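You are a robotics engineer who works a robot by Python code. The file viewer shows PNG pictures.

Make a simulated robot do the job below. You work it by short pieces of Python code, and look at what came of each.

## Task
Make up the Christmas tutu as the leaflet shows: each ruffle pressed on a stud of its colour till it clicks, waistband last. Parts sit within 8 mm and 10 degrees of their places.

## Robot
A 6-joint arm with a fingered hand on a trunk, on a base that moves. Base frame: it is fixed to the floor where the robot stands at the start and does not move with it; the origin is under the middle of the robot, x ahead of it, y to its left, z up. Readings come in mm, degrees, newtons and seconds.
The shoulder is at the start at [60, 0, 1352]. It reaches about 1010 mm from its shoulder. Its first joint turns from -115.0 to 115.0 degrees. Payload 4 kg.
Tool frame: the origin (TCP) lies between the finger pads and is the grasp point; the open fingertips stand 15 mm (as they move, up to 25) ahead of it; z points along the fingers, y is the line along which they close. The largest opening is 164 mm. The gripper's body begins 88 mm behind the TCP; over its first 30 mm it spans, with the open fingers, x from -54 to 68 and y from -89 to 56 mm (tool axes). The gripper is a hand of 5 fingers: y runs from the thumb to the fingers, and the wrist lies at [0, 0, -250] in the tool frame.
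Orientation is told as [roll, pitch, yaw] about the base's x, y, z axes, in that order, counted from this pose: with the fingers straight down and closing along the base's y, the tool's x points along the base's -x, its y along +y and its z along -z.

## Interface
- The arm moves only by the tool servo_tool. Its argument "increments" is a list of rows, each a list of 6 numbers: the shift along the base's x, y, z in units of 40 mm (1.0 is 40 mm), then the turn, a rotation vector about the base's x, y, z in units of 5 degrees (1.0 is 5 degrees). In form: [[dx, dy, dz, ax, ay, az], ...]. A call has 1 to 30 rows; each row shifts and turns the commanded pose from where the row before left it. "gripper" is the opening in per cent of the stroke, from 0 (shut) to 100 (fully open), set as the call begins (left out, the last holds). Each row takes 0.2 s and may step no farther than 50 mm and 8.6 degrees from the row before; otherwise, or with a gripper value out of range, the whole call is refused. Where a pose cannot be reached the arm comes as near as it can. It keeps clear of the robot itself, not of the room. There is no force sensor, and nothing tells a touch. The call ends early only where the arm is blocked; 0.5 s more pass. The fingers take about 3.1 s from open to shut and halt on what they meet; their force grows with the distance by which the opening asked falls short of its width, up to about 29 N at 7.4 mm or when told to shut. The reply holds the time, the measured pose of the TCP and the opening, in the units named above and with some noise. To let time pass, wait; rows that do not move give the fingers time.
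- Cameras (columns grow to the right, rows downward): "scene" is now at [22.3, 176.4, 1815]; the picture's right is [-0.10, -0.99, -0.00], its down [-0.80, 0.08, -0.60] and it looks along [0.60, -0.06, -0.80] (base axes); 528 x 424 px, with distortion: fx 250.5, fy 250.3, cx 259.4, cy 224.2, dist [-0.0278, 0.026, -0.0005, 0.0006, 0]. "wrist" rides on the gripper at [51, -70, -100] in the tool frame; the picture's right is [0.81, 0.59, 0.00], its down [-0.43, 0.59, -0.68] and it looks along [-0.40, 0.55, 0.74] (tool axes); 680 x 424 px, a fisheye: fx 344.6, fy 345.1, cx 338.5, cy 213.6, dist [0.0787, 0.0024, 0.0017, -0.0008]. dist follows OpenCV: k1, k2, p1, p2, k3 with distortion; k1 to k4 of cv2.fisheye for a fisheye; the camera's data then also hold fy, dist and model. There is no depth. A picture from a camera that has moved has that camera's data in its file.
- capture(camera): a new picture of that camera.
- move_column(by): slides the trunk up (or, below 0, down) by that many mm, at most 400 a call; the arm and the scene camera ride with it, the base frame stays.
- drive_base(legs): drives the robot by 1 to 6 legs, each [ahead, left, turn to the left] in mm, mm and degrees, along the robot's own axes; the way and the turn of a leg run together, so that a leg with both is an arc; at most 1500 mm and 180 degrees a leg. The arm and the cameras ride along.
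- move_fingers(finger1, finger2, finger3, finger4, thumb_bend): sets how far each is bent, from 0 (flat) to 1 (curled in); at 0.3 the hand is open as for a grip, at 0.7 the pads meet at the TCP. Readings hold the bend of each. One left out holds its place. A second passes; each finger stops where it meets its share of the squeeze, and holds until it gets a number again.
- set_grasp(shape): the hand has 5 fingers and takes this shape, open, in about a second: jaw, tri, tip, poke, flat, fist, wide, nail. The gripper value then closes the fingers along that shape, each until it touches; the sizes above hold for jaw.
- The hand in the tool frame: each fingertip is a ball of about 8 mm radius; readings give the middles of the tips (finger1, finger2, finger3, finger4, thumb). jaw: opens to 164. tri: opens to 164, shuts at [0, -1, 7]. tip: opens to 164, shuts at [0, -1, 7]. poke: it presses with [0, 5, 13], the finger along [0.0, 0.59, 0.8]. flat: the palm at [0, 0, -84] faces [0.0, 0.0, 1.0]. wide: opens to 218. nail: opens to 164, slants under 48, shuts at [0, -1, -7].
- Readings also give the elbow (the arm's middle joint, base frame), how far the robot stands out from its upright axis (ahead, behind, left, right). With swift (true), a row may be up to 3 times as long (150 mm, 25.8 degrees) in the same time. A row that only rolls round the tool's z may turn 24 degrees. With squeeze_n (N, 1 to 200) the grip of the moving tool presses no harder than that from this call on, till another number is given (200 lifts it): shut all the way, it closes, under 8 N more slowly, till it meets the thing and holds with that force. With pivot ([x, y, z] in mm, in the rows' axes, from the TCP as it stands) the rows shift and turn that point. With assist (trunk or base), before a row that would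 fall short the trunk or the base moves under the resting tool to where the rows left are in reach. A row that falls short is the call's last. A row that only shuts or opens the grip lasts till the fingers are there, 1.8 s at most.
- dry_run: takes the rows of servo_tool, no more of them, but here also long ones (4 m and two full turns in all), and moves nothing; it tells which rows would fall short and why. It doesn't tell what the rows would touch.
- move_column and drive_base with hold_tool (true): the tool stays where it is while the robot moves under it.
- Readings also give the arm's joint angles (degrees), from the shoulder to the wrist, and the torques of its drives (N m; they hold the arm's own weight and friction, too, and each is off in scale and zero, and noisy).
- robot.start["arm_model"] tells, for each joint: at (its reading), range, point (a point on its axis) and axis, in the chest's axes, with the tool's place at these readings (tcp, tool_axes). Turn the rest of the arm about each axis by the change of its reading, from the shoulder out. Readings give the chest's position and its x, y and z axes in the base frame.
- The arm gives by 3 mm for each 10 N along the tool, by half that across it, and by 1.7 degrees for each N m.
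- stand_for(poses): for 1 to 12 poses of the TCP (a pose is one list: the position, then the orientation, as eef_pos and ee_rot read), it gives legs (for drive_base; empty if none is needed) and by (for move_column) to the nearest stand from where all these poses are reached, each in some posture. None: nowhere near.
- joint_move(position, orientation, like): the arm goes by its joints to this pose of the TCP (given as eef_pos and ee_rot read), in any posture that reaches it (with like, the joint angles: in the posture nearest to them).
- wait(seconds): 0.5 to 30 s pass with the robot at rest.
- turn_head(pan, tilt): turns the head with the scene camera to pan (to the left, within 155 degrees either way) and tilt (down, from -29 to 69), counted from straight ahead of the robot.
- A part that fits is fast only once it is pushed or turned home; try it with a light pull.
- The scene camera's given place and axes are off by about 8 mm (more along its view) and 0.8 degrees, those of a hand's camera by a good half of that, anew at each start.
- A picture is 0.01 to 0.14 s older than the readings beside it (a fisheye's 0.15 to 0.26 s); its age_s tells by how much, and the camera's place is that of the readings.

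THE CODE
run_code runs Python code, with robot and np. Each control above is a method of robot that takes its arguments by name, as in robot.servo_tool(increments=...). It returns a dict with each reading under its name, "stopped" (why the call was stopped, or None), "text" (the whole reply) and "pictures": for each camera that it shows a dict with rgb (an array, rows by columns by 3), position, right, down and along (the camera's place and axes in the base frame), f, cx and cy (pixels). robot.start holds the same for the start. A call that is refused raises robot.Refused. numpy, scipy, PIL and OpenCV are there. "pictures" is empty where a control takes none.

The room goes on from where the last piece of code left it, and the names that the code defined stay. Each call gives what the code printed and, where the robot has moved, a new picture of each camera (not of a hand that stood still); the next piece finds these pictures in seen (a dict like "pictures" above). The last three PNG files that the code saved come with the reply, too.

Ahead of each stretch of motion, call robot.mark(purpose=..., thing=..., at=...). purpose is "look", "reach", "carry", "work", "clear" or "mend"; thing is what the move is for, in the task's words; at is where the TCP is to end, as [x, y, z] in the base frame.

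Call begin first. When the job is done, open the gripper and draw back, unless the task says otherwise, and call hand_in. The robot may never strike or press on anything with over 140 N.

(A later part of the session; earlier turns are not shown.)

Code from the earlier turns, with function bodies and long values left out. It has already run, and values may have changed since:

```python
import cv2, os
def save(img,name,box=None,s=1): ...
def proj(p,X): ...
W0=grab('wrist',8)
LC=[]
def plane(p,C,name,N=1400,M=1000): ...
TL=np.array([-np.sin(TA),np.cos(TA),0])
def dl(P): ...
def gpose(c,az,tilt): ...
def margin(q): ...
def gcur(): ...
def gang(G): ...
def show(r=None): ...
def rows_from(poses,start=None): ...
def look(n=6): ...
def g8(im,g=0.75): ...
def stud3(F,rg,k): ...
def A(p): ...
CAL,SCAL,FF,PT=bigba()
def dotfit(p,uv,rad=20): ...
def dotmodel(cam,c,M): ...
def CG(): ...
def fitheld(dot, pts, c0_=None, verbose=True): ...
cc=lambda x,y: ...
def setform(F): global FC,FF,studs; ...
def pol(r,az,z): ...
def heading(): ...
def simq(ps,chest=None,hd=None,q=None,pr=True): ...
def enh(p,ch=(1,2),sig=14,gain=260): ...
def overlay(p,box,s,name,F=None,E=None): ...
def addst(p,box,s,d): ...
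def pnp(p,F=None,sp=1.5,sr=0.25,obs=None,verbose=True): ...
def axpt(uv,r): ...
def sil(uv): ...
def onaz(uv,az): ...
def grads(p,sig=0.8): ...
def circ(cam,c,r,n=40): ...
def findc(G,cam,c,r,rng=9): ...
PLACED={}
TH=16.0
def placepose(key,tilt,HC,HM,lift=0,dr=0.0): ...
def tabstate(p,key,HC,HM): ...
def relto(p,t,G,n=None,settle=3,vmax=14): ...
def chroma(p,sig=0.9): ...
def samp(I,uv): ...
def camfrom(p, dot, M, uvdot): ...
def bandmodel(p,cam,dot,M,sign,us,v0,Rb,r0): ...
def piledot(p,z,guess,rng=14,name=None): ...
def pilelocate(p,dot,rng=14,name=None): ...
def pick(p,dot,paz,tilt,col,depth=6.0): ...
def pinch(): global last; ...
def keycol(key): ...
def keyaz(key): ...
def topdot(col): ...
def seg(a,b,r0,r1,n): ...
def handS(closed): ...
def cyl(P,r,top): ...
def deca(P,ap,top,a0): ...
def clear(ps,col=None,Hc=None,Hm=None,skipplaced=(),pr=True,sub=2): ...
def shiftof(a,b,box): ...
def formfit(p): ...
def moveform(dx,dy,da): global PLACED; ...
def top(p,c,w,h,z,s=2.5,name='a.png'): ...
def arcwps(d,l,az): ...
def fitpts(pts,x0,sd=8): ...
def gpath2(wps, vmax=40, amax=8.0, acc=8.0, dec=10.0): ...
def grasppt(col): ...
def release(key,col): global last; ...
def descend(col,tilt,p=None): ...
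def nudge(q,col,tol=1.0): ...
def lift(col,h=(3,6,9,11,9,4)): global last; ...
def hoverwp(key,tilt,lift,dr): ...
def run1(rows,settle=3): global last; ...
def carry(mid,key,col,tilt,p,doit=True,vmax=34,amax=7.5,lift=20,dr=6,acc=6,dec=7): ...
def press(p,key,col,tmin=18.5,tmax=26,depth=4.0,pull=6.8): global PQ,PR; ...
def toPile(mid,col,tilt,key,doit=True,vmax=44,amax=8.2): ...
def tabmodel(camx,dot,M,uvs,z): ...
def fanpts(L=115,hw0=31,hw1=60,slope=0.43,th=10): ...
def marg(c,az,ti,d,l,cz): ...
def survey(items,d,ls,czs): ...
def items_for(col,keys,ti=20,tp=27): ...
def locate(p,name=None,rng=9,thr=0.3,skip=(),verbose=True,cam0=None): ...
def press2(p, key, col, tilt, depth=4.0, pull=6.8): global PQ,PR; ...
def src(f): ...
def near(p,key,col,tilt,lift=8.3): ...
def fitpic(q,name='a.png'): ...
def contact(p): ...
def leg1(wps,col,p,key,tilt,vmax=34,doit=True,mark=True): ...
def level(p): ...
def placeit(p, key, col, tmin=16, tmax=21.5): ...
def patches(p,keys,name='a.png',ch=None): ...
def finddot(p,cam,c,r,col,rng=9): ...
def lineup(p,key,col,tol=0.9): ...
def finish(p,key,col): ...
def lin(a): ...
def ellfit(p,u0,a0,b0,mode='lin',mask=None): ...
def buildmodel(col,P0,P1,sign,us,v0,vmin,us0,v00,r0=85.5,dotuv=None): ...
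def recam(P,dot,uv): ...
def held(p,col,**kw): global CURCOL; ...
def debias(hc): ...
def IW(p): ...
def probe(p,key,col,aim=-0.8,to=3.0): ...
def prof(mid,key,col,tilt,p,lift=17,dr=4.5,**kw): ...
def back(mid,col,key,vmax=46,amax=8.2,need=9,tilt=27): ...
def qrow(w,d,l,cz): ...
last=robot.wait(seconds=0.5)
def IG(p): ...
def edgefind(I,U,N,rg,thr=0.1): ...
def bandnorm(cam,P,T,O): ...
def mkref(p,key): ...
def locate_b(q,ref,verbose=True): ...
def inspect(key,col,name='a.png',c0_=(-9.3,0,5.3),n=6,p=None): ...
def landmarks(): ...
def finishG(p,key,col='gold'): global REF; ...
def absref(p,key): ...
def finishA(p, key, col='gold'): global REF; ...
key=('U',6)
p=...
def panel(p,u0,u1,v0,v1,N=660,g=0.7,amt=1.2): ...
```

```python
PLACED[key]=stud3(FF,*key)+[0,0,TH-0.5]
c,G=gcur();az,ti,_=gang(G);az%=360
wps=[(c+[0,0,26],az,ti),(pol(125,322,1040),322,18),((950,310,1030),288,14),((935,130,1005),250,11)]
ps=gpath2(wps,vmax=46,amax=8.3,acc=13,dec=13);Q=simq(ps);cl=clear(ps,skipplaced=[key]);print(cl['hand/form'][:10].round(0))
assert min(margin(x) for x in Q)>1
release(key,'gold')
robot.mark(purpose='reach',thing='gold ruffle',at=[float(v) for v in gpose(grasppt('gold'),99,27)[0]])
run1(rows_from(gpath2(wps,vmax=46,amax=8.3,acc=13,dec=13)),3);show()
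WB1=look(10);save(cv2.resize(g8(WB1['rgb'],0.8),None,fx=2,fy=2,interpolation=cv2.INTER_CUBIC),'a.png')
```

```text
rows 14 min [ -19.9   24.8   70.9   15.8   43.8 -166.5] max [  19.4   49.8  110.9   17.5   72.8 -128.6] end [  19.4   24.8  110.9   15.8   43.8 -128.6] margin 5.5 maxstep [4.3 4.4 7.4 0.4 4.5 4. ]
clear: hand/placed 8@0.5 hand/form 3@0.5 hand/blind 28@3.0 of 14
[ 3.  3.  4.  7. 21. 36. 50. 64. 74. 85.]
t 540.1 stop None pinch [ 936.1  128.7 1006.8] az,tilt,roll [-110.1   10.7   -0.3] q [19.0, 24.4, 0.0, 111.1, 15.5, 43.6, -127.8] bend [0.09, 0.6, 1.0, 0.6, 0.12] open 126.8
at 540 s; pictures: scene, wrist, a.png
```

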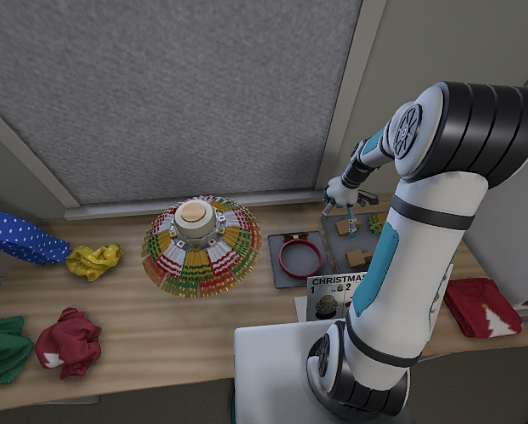

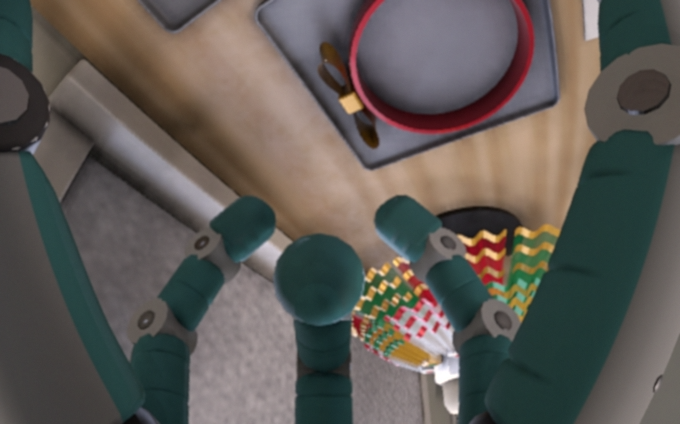

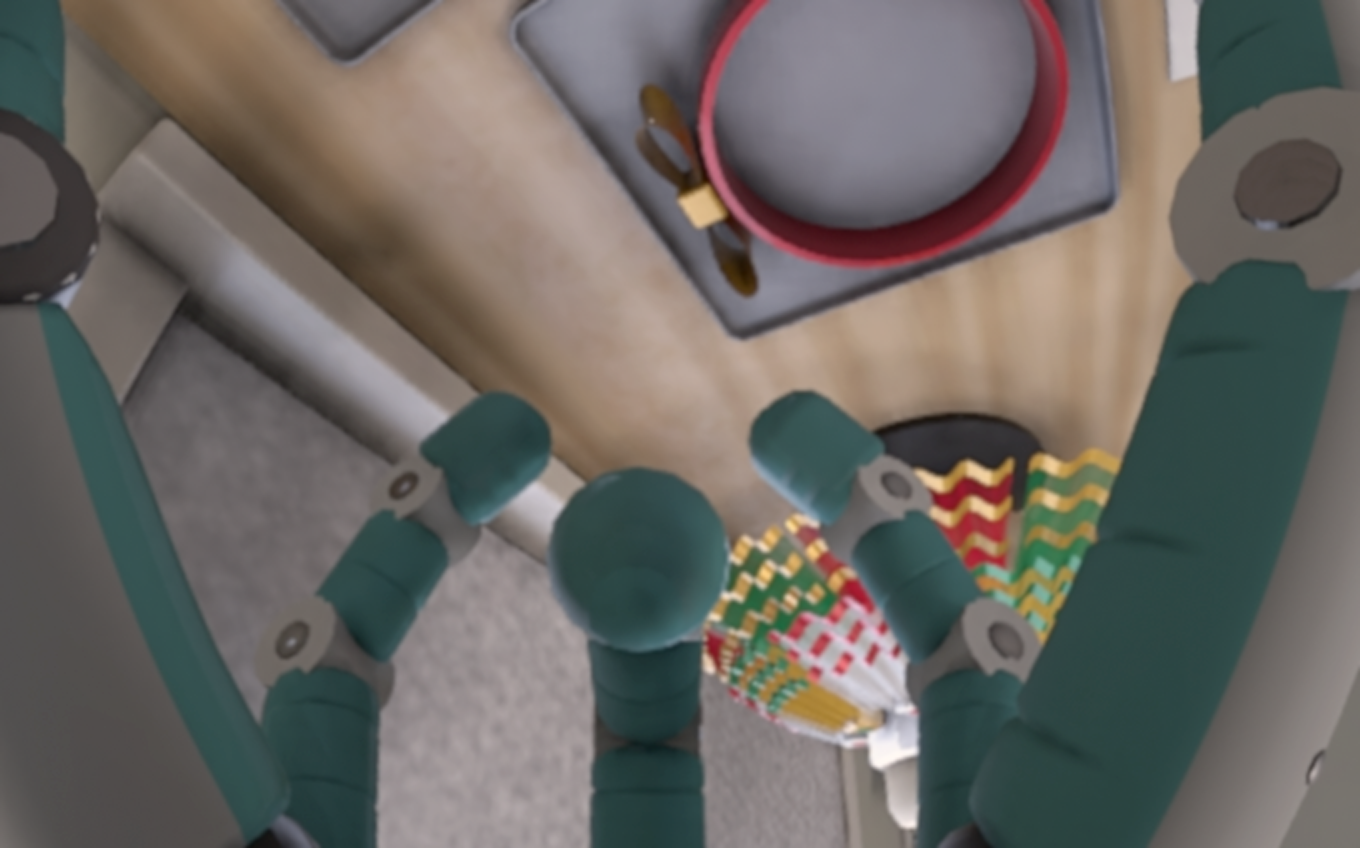

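```python
wps=[((965,20,985),195,17),((1025,-125,935),125,24),(grasppt('gold')+[0,0,28],99,27)]
ps=gpath2(wps,vmax=46,amax=8.3,acc=13,dec=13);Q=simq(ps);cl=clear(ps);assert min(margin(x) for x in Q)>1 and cl['hand/piles'].min()>15
run1(rows_from(ps));show()
p=look(6);s,sh=pilelocate(p,topdot('gold'));save(cv2.resize(g8(p['rgb'],0.8),None,fx=2,fy=2,interpolation=cv2.INTER_CUBIC),'b.png')
q=descend('gold',27,p);fitpic(q);show()
```

```text
rows 22 min [  19.5   25.1   73.   -38.8   18.9 -126.7] max [ 30.7  60.6 112.2  21.4  43.8  51.6] end [ 30.7  60.6  73.  -38.7  38.3  51.6] margin 34.8 maxstep [ 1.7  5.   6.2  9.3  3.8 16.4]
clear: hand/piles 21@22.0 of 22
t 546.3 stop None pinch [1045.  -196.7  876.2] az,tilt,roll [99.  27.4 -0. ] q [30.7, 59.7, 0.0, 74.6, -39.9, 37.4, 53.0] bend [0.09, 0.6, 1.0, 0.6, 0.12] open 126.8
pile dot score 0.82 px [326.6 164.8] shift [ 0.  -0.1  0.2]
pile dot score 0.82 px [326.6 164.8] shift [ 0.  -0.1  0.2]
held dot [-13.5  -0.4   5. ] roll,pitch,yaw [-0.2  4.4  0.1] {'dot': 32, 'band': 67, 'rms': 0.68, 'sc': 0.45} px [323.6 226.6]
pinch point on the tab: out 3.6 side 0.7 down 5.4
t 547.6 stop None pinch [1046.6 -196.5  849.1] az,tilt,roll [98.8 27.3 -0.2] q [30.6, 63.1, 0.0, 72.7, -41.0, 36.5, 54.5] bend [0.09, 0.6, 1.0, 0.6, 0.12] open 126.8
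at 548 s; pictures: scene, wrist, b.png, a.png
```

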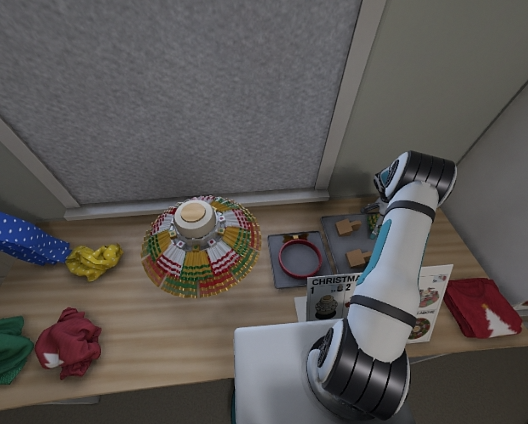

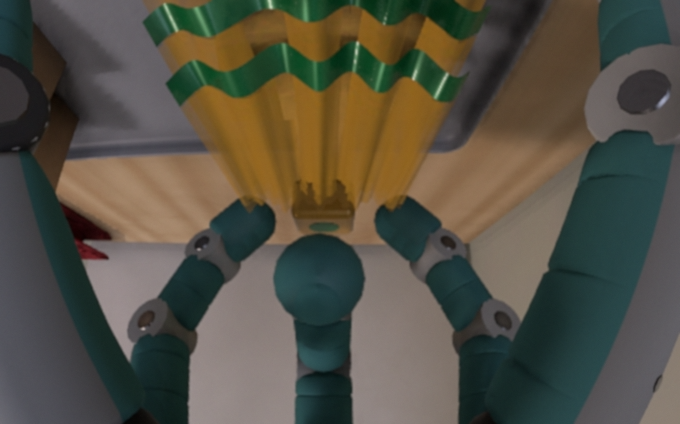

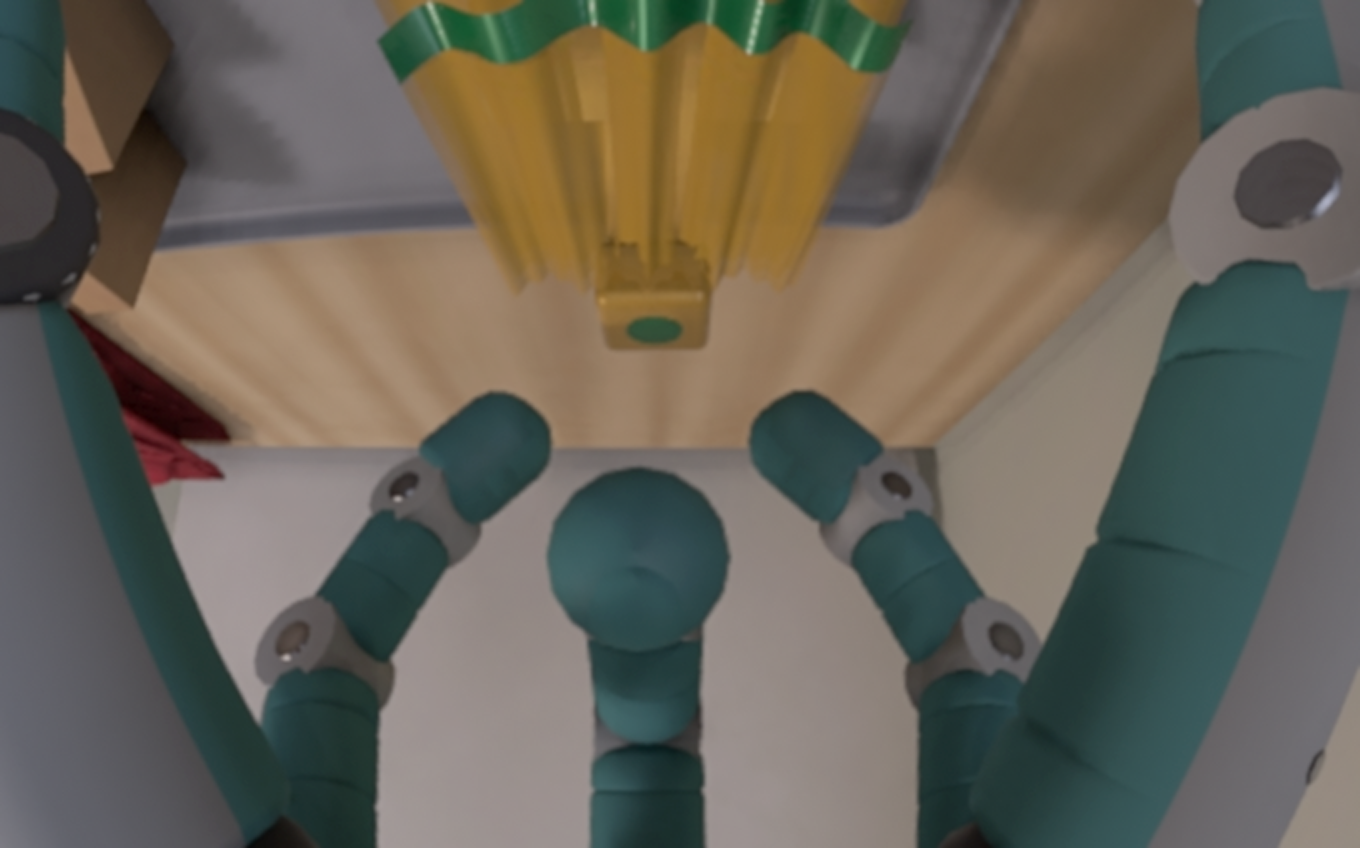

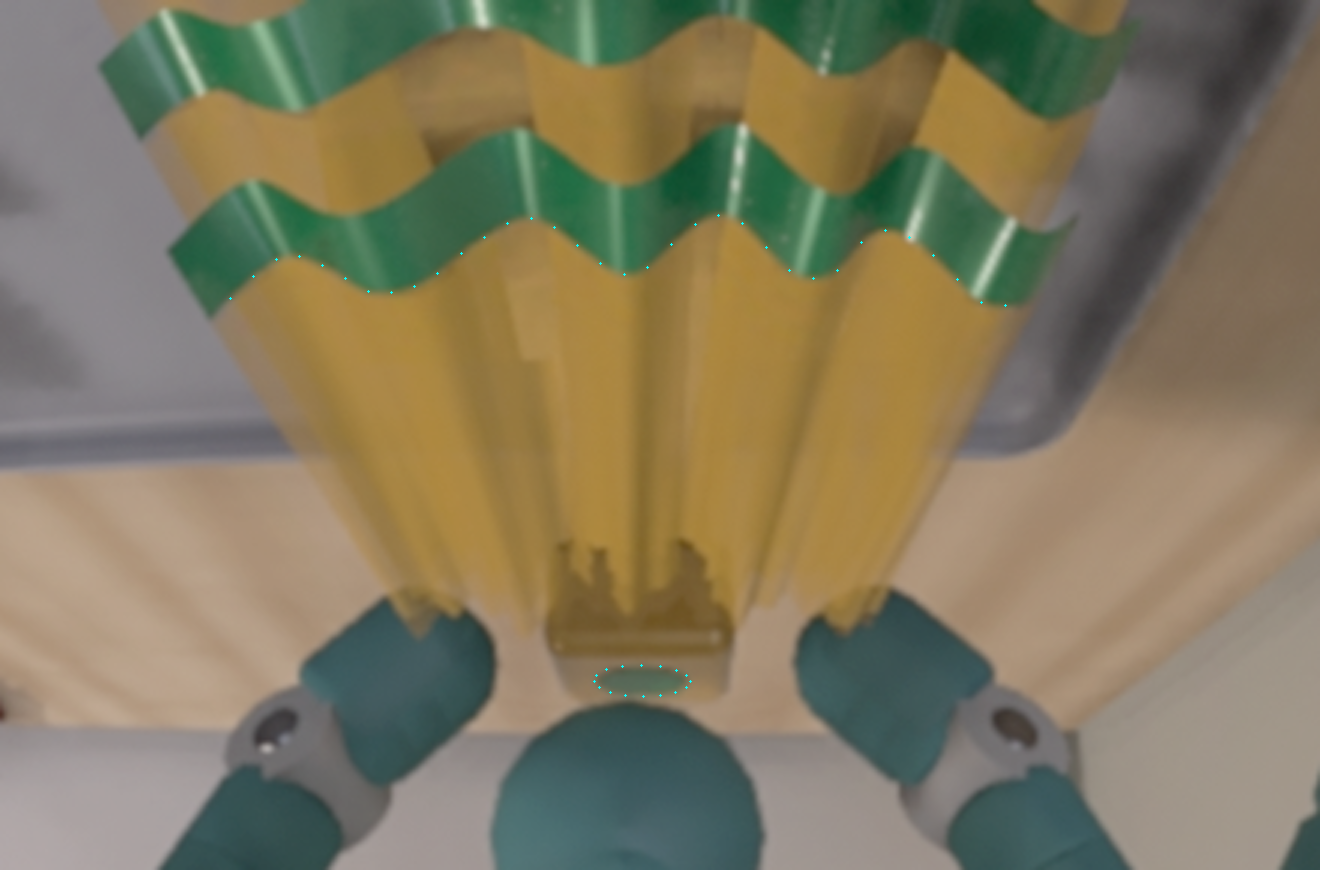

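```python
nudge(q,'gold')
p=lift('gold');k_=contact(p);fitpic(p);show()
key=('U',8);ch=np.array(last['chest position']);last_real=last
def virtual(dL,dZ):
    v=dict(last_real);d=TL*dL+[0,0,dZ];v['eef_pos']=list(np.array(v['eef_pos'])+d);v['chest position']=list(np.array(v['chest position'])+d);return v
mid=[((975,230,1085),76,19),((925,450,1112),56,14),(pol(58,38,1106),45,13),(pol(102,43.4,1058),43.4,17)]
try:
    for dL,dZ in [(190,150),(230,130),(230,160),(270,130)]:
        last=virtual(dL,dZ);print(dL,dZ);carry(mid,key,'gold',21,p,doit=False,lift=17,dr=4.5,vmax=36,acc=7,dec=7);m=prof(mid,key,'gold',21,p,vmax=36,acc=7,dec=7)
finally: last=last_real
```

```text
pinch [[-5.1, 17.1, 11.0], [-5.3, -17.9, 11.2]] [0.09, 0.63, 1.0, 0.63, 0.12]
held dot [-10.9  -0.5   7.3] roll,pitch,yaw [-0.8  2.   1.6] {'dot': 32, 'band': 67, 'rms': 0.67, 'sc': 0.62} px [323.4 217.9]
fingertip middles on the tab: out 4.0 side 0.3 down 6.2; level at tilt 24.0
t 551.1 stop None pinch [1045.4 -196.5  892.2] az,tilt,roll [98.9 27.3 -0.2] q [30.6, 58.0, 0.0, 75.2, -38.9, 38.4, 51.8] bend [0.09, 0.63, 1.0, 0.63, 0.12] open 126.8
190 150
rows 26 min [-22.1  39.9  59.8 -38.7  39.   52.5] max [ 30.2  68.2  93.9  -3.8  72.7 133.1] end [-22.   68.2  59.8  -4.9  72.6 133.1] margin 8.3 maxstep [3.2 7.2 8.9 2.3 3.9 4.8]
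clear: hand/placed 16@26.0 hand/form 10@26.0 hand/blind 38@22.0 ruffle/placed 17@26.0 ruffle/form 6@26.0 of 26
least clearance by row [73. 73. 53. 44. 34. 28. 29. 33. 31. 29. 18. 25. 18. 12.  8.  6.]
230 130
rows 25 min [-18.9  37.7  65.8 -38.6  39.1  52.4] max [ 30.2  63.5  94.1  -4.7  71.3 130.6] end [-18.9  63.5  65.8  -6.1  71.1 130.6] margin 9.7 maxstep [3.2 6.9 8.1 2.6 3.4 5. ]
clear: hand/placed 16@25.0 hand/form 10@25.0 hand/blind 38@21.0 ruffle/placed 17@25.0 ruffle/form 6@25.0 of 25
least clearance by row [73. 74. 54. 44. 34. 28. 29. 33. 31. 29. 18. 25. 18. 12.  8.  6.]
230 160
rows 25 min [-18.9  40.7  64.  -38.6  39.1  52.5] max [ 30.2  66.9  94.1  -4.8  69.5 130.8] end [-18.9  66.9  64.   -6.1  69.4 130.8] margin 11.5 maxstep [3.2 6.9 8.4 2.5 3.7 4.8]
clear: hand/placed 16@25.0 hand/form 10@25.0 hand/blind 38@21.0 ruffle/placed 17@25.0 ruffle/form 6@25.0 of 25
least clearance by row [73. 71. 52. 44. 33. 27. 29. 33. 31. 29. 18. 25. 18. 12.  8.  6.]
270 130
rows 24 min [-15.6  37.7  69.6 -38.4  39.2  52.4] max [ 30.2  61.6  94.1  -5.7  69.1 128.2] end [-15.6  61.6  69.6  -7.4  68.9 128.2] margin 11.9 maxstep [3.3 6.6 7.5 2.9 3.1 5. ]
clear: hand/placed 16@24.0 hand/form 10@24.0 hand/blind 38@20.0 ruffle/placed 17@24.0 ruffle/form 6@24.0 of 24
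least clearance by row [73. 73. 54. 44. 34. 28. 29. 33. 31. 29. 18. 25. 18. 12.  8.  6.]
at 551 s; pictures: scene, wrist, a.png
```

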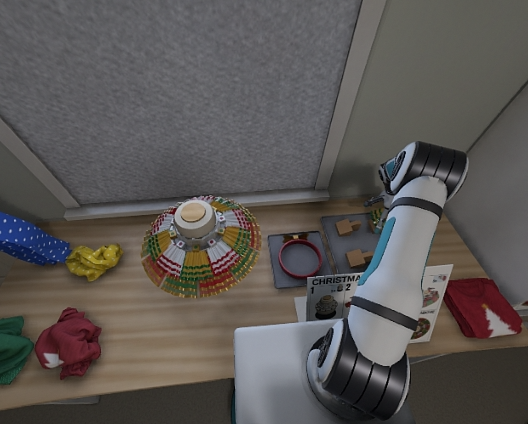

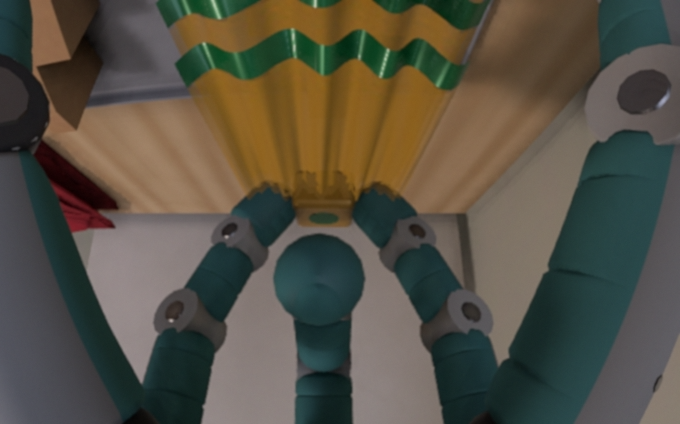

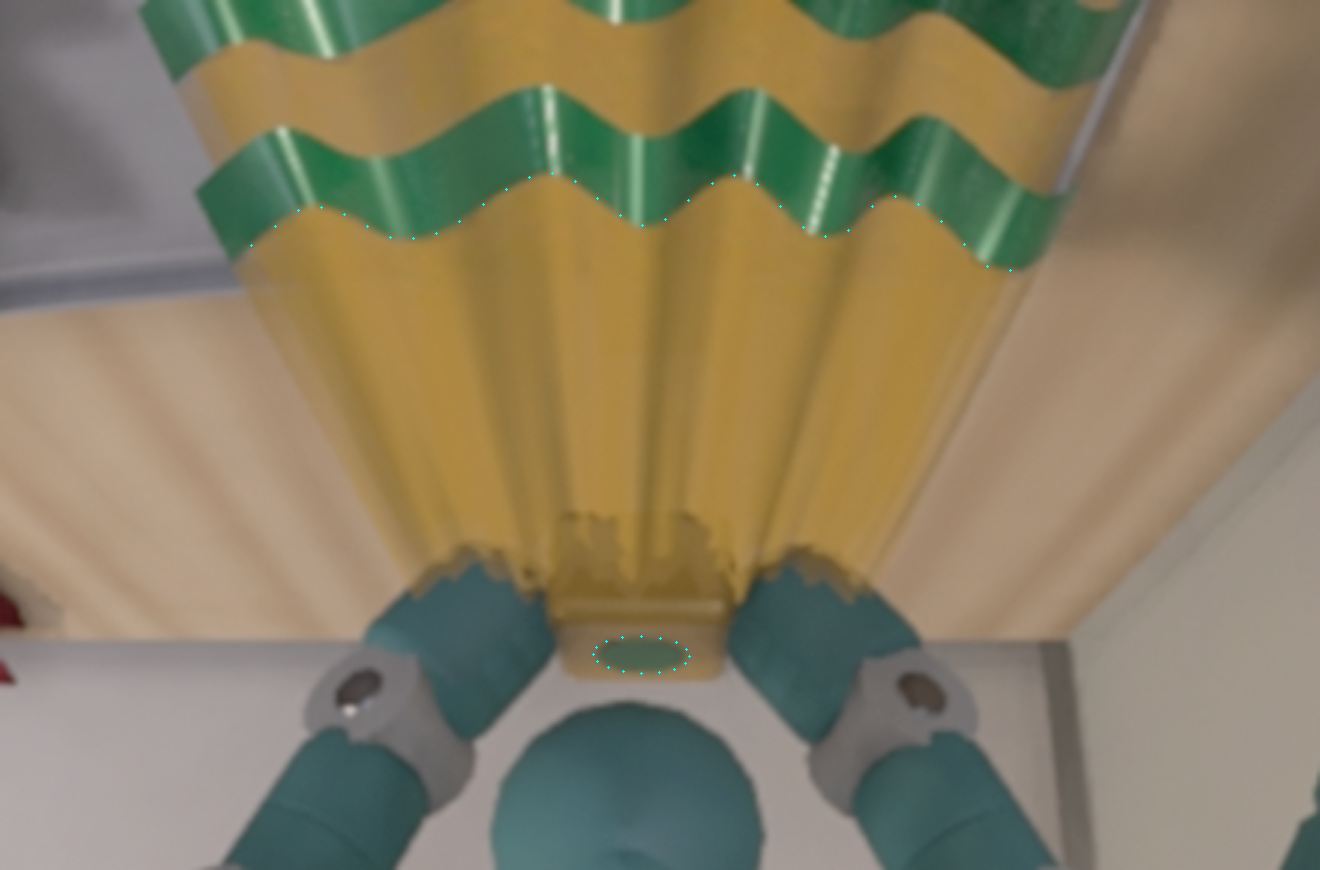

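```python
robot.mark(purpose='carry',thing='gold ruffle',at=[float(v) for v in gpose(*hoverwp(key,21,0,0))[0]])
last=robot.move_column(by=155);print(last['stopped'])
last=robot.drive_base(legs=[[0,200,0]]);print(last['stopped'],last['robot x, y, heading'],dl(last['chest position']));show()
p1=look(4);hc,hm=held(p1,'gold',c0_=p['hx'][:3]);p1['hc'],p1['hm']=debias(hc),hm;contact(p1)
assert p1['hq']['band']>50 and abs(p1['hx'][4]-p['hx'][4])<4
mid=[((972,230,1090),76,19),((925,450,1113),56,14),(pol(60,38,1108),45,13),(pol(104,43.4,1058),43.4,17)]
m=prof(mid,key,'gold',21,p1,vmax=36,acc=7,dec=7);assert m[:-7].min()>14
p=carry(mid,key,'gold',21,p1,lift=18,dr=5,vmax=36,acc=7,dec=7)
```

```text
None
None [341.7, 354.0, 8.1] [[ 393.3  307.  1366.5]]
t 555.7 stop None pinch [1016.7    2.9 1045.2] az,tilt,roll [99.1 27.  -0.2] q [30.6, 57.9, 0.0, 75.1, -38.4, 38.7, 51.3] bend [0.09, 0.63, 1.0, 0.63, 0.12] open 126.8
held dot [-10.9  -0.5   7.3] roll,pitch,yaw [-0.8  1.8  1.7] {'dot': 32, 'band': 67, 'rms': 0.72, 'sc': 0.68} px [323.4 217.9]
fingertip middles on the tab: out 4.0 side 0.3 down 6.2; level at tilt 23.8
least clearance by row [76. 69. 51. 45. 32. 28. 31. 35. 32. 32. 20. 27. 19. 13.  8.  6.]
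rows 26 min [-21.3  40.1  61.  -38.2  38.9  51.9] max [ 30.3  67.8  94.2  -4.   71.9 132.5] end [-21.2  67.8  61.   -5.2  71.7 132.5] margin 9.1 maxstep [3.2 6.9 8.9 2.3 3.8 4.7]
clear: hand/placed 17@26.0 hand/form 11@26.0 hand/blind 36@22.0 ruffle/placed 18@26.0 ruffle/form 7@26.0 of 26
t 562.3 stop None pinch [ 926.   634.2 1004.1] az,tilt,roll [43.1 20.9  0.2] q [-21.1, 66.8, 0.0, 62.3, -5.3, 71.1, 132.7] bend [0.09, 0.63, 1.0, 0.63, 0.12] open 126.8
loc [-0.02, -0.51, 0.58, -0.06, -0.09, 0.11] U0:0.83[0.4, -0.1] U6:0.84[0.0, -0.2] U7:0.91[0.0, 0.1] U9:0.90[-0.5, 0.2]
held dot [-10.7  -0.4   7.2] roll,pitch,yaw [-0.7  0.9  1.9] {'dot': 32, 'band': 67, 'rms': 0.82, 'sc': 0.74} px [323.7 217.7]
tab underside: out 5.2 side 0.9 up 17.8 | middle out 4.9 side 0.7 | roll,pitch,yaw [-1.   1.9  2.3]
at 562 s; pictures: scene, wrist, a.png
```

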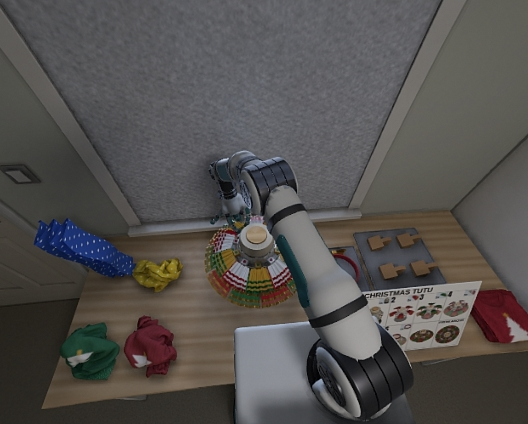

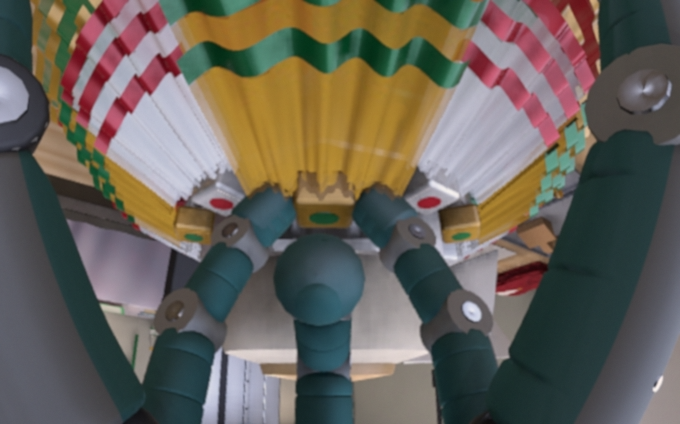

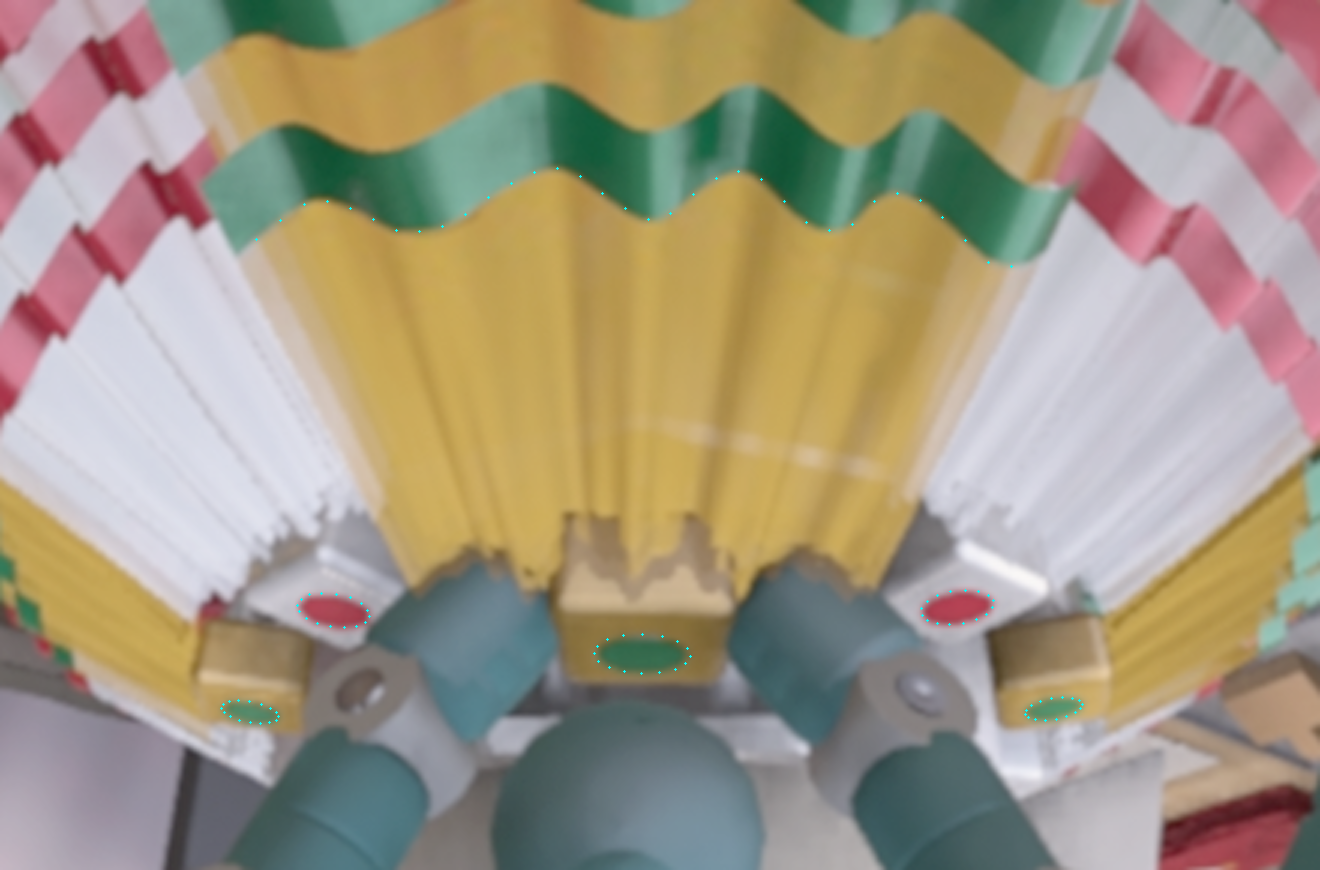

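```python
PLAST=p
p=placeit(p,key,'gold',tmin=20,tmax=22.3);show()
assert p['lq'][1]>=3 and 6.8<-p['b'][2]<10
ok=finishA(p,key)
```

```text
fingertip middles on the tab: out 3.8 side 0.2 down 6.1; level at tilt 22.9
loc [0.94, -1.04, 1.51, -0.03, 0.06, 0.15] U0:0.82[-0.1, -0.1] U6:0.82[-0.1, -0.1] U7:0.88[0.1, -0.1] U9:0.91[-0.0, 0.4]
held dot [-10.6  -0.4   7.1] roll,pitch,yaw [-0.8  0.9  2.3] {'dot': 32, 'band': 67, 'rms': 0.74, 'sc': 0.73} px [323.6 217.5]
tab underside: out -0.7 side 0.5 up 9.1 | middle out -0.8 side 0.5 | roll,pitch,yaw [0.  0.6 0.4]
t 563.4 stop None pinch [920.9 630.2 996.7] az,tilt,roll [45.5 22.3 -0.8] q [-21.1, 68.2, 0.0, 61.3, -5.4, 72.1, 130.4] bend [0.09, 0.63, 1.0, 0.63, 0.12] open 126.8
by bands: moved [-2.   1.2  0.2 -0.1 -0.4  0.7] readings [0. 0. 0.] score 0.70 (73, 58) rms 0.68
held dot [-10.6  -0.4   7.1] roll,pitch,yaw [-0.8  0.9  2.3] {'dot': 32, 'band': 67, 'rms': 0.74, 'sc': 0.72} px [323.6 217.5]
tab underside: out -1.1 side 0.2 up 8.9 | middle out -1.2 side 0.2 | roll,pitch,yaw [-0.3  0.8 -0.3]
by bands: moved [  0.6   1.2 -10.5  -0.   -0.1   0. ] readings [  0.8   2.6 -11.4] score 0.70 (71, 55) rms 0.70
held dot [-11.7  -0.8   6.2] roll,pitch,yaw [-1.3  0.3  2.3] {'dot': 32, 'band': 67, 'rms': 0.76, 'sc': 0.72} px [322.6 221.2]
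tab underside: out -0.7 side -0.4 up -0.4 | middle out -0.8 side -0.5 | roll,pitch,yaw [-0.9  0.2 -0.4]
pressed: hand sank 10.6 of 12.9 dtorque [ 1.   2.7 -0.1  0.4 -0.2 -0.7 -0.1]
by bands: moved [ 0.   0.6 -8.  -0.  -0.1  0.1] readings [ 0.5  0.7 -9. ] score 0.70 (71, 58) rms 0.65
held dot [-10.   -1.    8.4] roll,pitch,yaw [-1.3  0.5  2.3] {'dot': 32, 'band': 67, 'rms': 0.75, 'sc': 0.74} px [322.2 214.3]
tab underside: out -0.8 side -0.4 up -0.5 | middle out -0.8 side -0.5 | roll,pitch,yaw [-0.9  0.4 -0.4]
pulled 6.8: hand rose 2.5, tab rose -0.2 dtorque [ 0.4 -4.2  0.1 -1.3 -0.3  0.3 -0. ]
CLICKED
t 566.2 stop None pinch [921.4 630.9 987.7] az,tilt,roll [45.5 22.3 -0.8] q [-21.2, 69.1, 0.0, 60.8, -5.4, 71.6, 130.5] bend [0.09, 0.63, 1.0, 0.63, 0.12] open 126.6
at 566 s; pictures: scene, wrist, a.png, b.png
```

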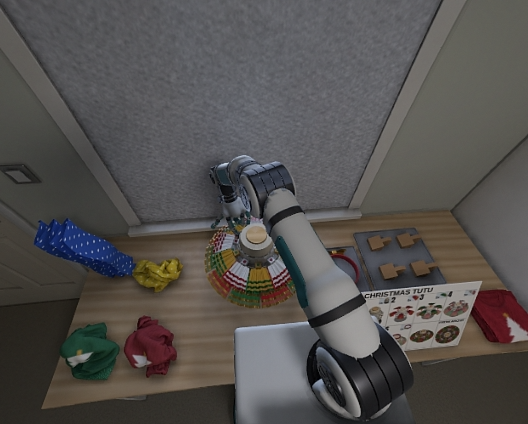

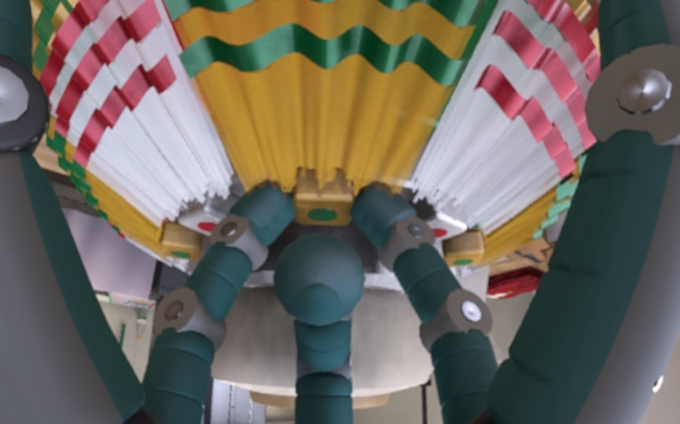

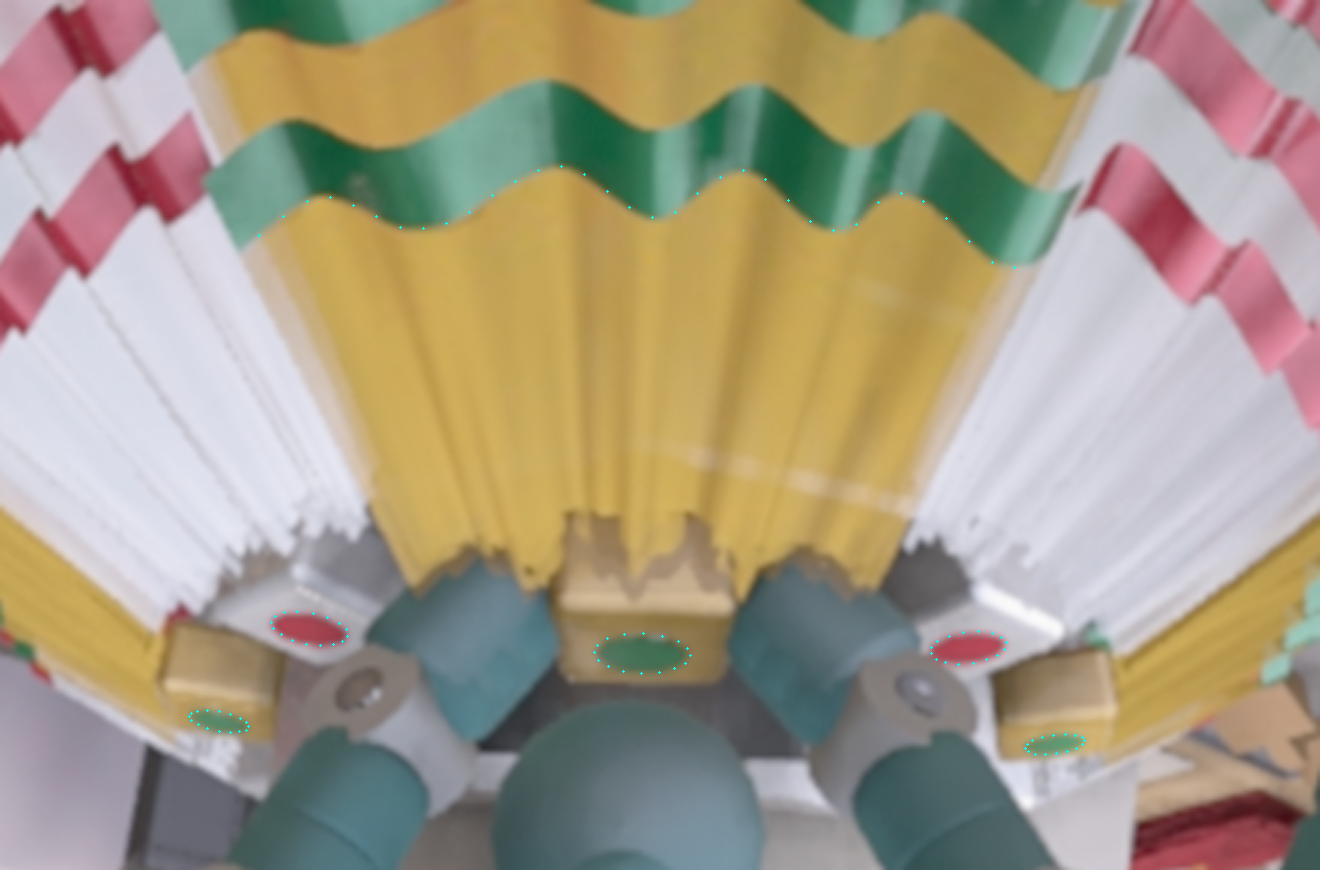

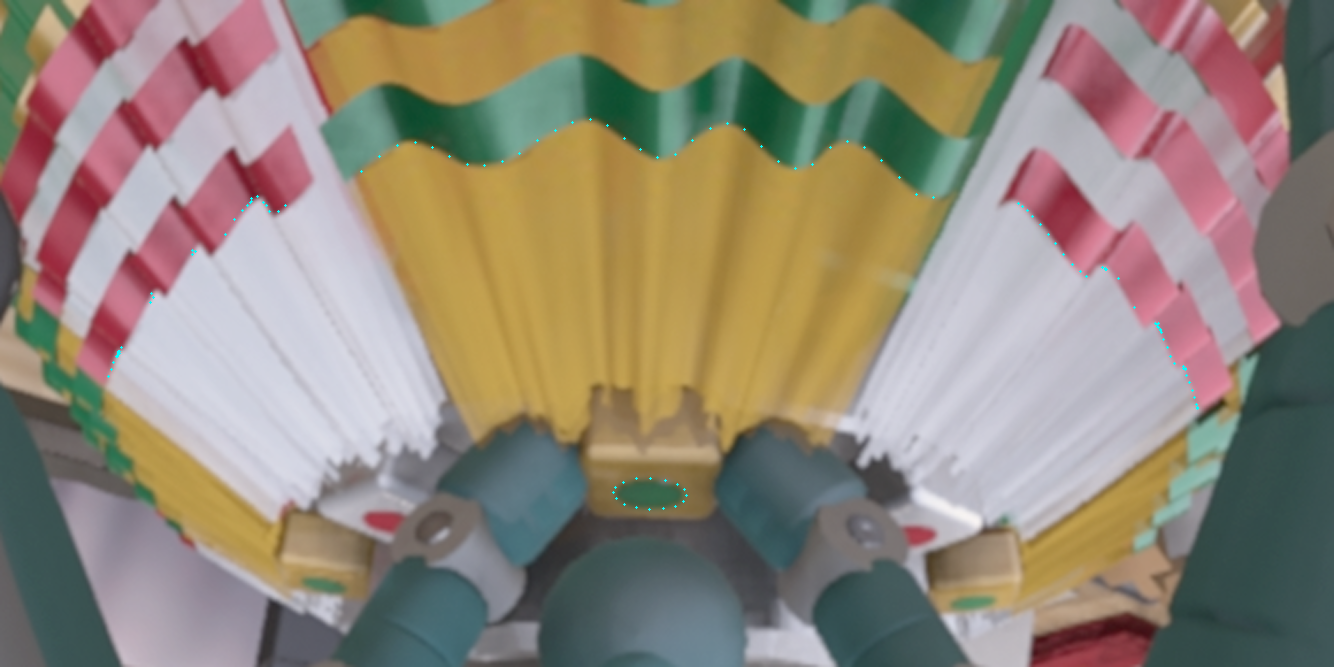

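```python
RC=np.array([865,205,808.]);ims=[];nm=[]
for k,v in list(globals().items()):
    if isinstance(v,dict) and 'rgb' in v and 'position' in v and k[0] in 'WSP' and not k.startswith('PW'):
        try:
            c=A(v);d=RC-c['position']
            if d@c['along']<0.45*np.linalg.norm(d): continue
            u=proj(c,RC)[0];H,W=v['rgb'].shape[:2]
            if not(10<u[0]<W-10 and 10<u[1]<H-10): continue
            r=int(115*c['f']/np.linalg.norm(d))+6
            t=cv2.getRectSubPix(v['rgb'],(2*r,2*r),(float(u[0]),float(u[1])));t=cv2.resize(g8(t,0.75),(270,270),interpolation=cv2.INTER_CUBIC).copy()
            cv2.putText(t,k,(4,20),0,0.7,(255,255,0),2);ims.append(t);nm.append((k,np.round(c['position']).tolist(),round(np.linalg.norm(d))))
        except Exception as e: print(k,e)
print(nm)
while len(ims)%5: ims.append(np.zeros((270,270,3),np.uint8))
save(np.vstack([np.hstack(ims[i:i+5]) for i in range(0,len(ims),5)]),'a.png')
save(cv2.resize(g8(WB1['rgb'],0.8)[0:180,290:570],None,fx=5,fy=5,interpolation=cv2.INTER_CUBIC),'b.png')
```

```text
[('S0', [18.0, 173.0, 1820.0], 1320), ('W0', [454.0, -438.0, 1252.0], 883), ('S1', [304.0, 551.0, 1820.0], 1208), ('W1', [821.0, 9.0, 1251.0], 487), ('S1a', [305.0, 545.0, 1826.0], 1210), ('W1a', [820.0, 10.0, 1250.0], 485), ('S2', [303.0, 551.0, 1820.0], 1208), ('W2', [821.0, 8.0, 1253.0], 488), ('WA', [768.0, -2.0, 1186.0], 441), ('P_', [821.0, 8.0, 1253.0], 488), ('S3', [326.0, 605.0, 1752.0], 1158), ('WI', [692.0, 763.0, 1149.0], 677), ('WJ', [706.0, 745.0, 1063.0], 618), ('S4', [327.0, 610.0, 1751.0], 1159), ('WL', [712.0, 742.0, 1022.0], 598), ('WM', [711.0, 742.0, 1019.0], 597), ('WN', [712.0, 742.0, 1021.0], 597), ('Ph', [972.0, 773.0, 1032.0], 620), ('S5', [327.0, 610.0, 1751.0], 1159), ('Wm', [932.0, 824.0, 935.0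], 635), ('Wm1', [914.0, 814.0, 882.0], 615), ('Wm2', [915.0, 813.0, 882.0], 614), ('PQ', [1010.0, 715.0, 1043.0], 580), ('PR', [1010.0, 714.0, 1046.0], 581), ('S6', [326.0, 605.0, 1752.0], 1158), ('SC1', [366.0, 336.0, 1681.0], 1014), ('WB1', [897.0, 29.0, 1087.0], 331), ('PLAST', [1016.0, 714.0, 1066.0], 590)]
at 566 s; pictures: a.png, b.png
```

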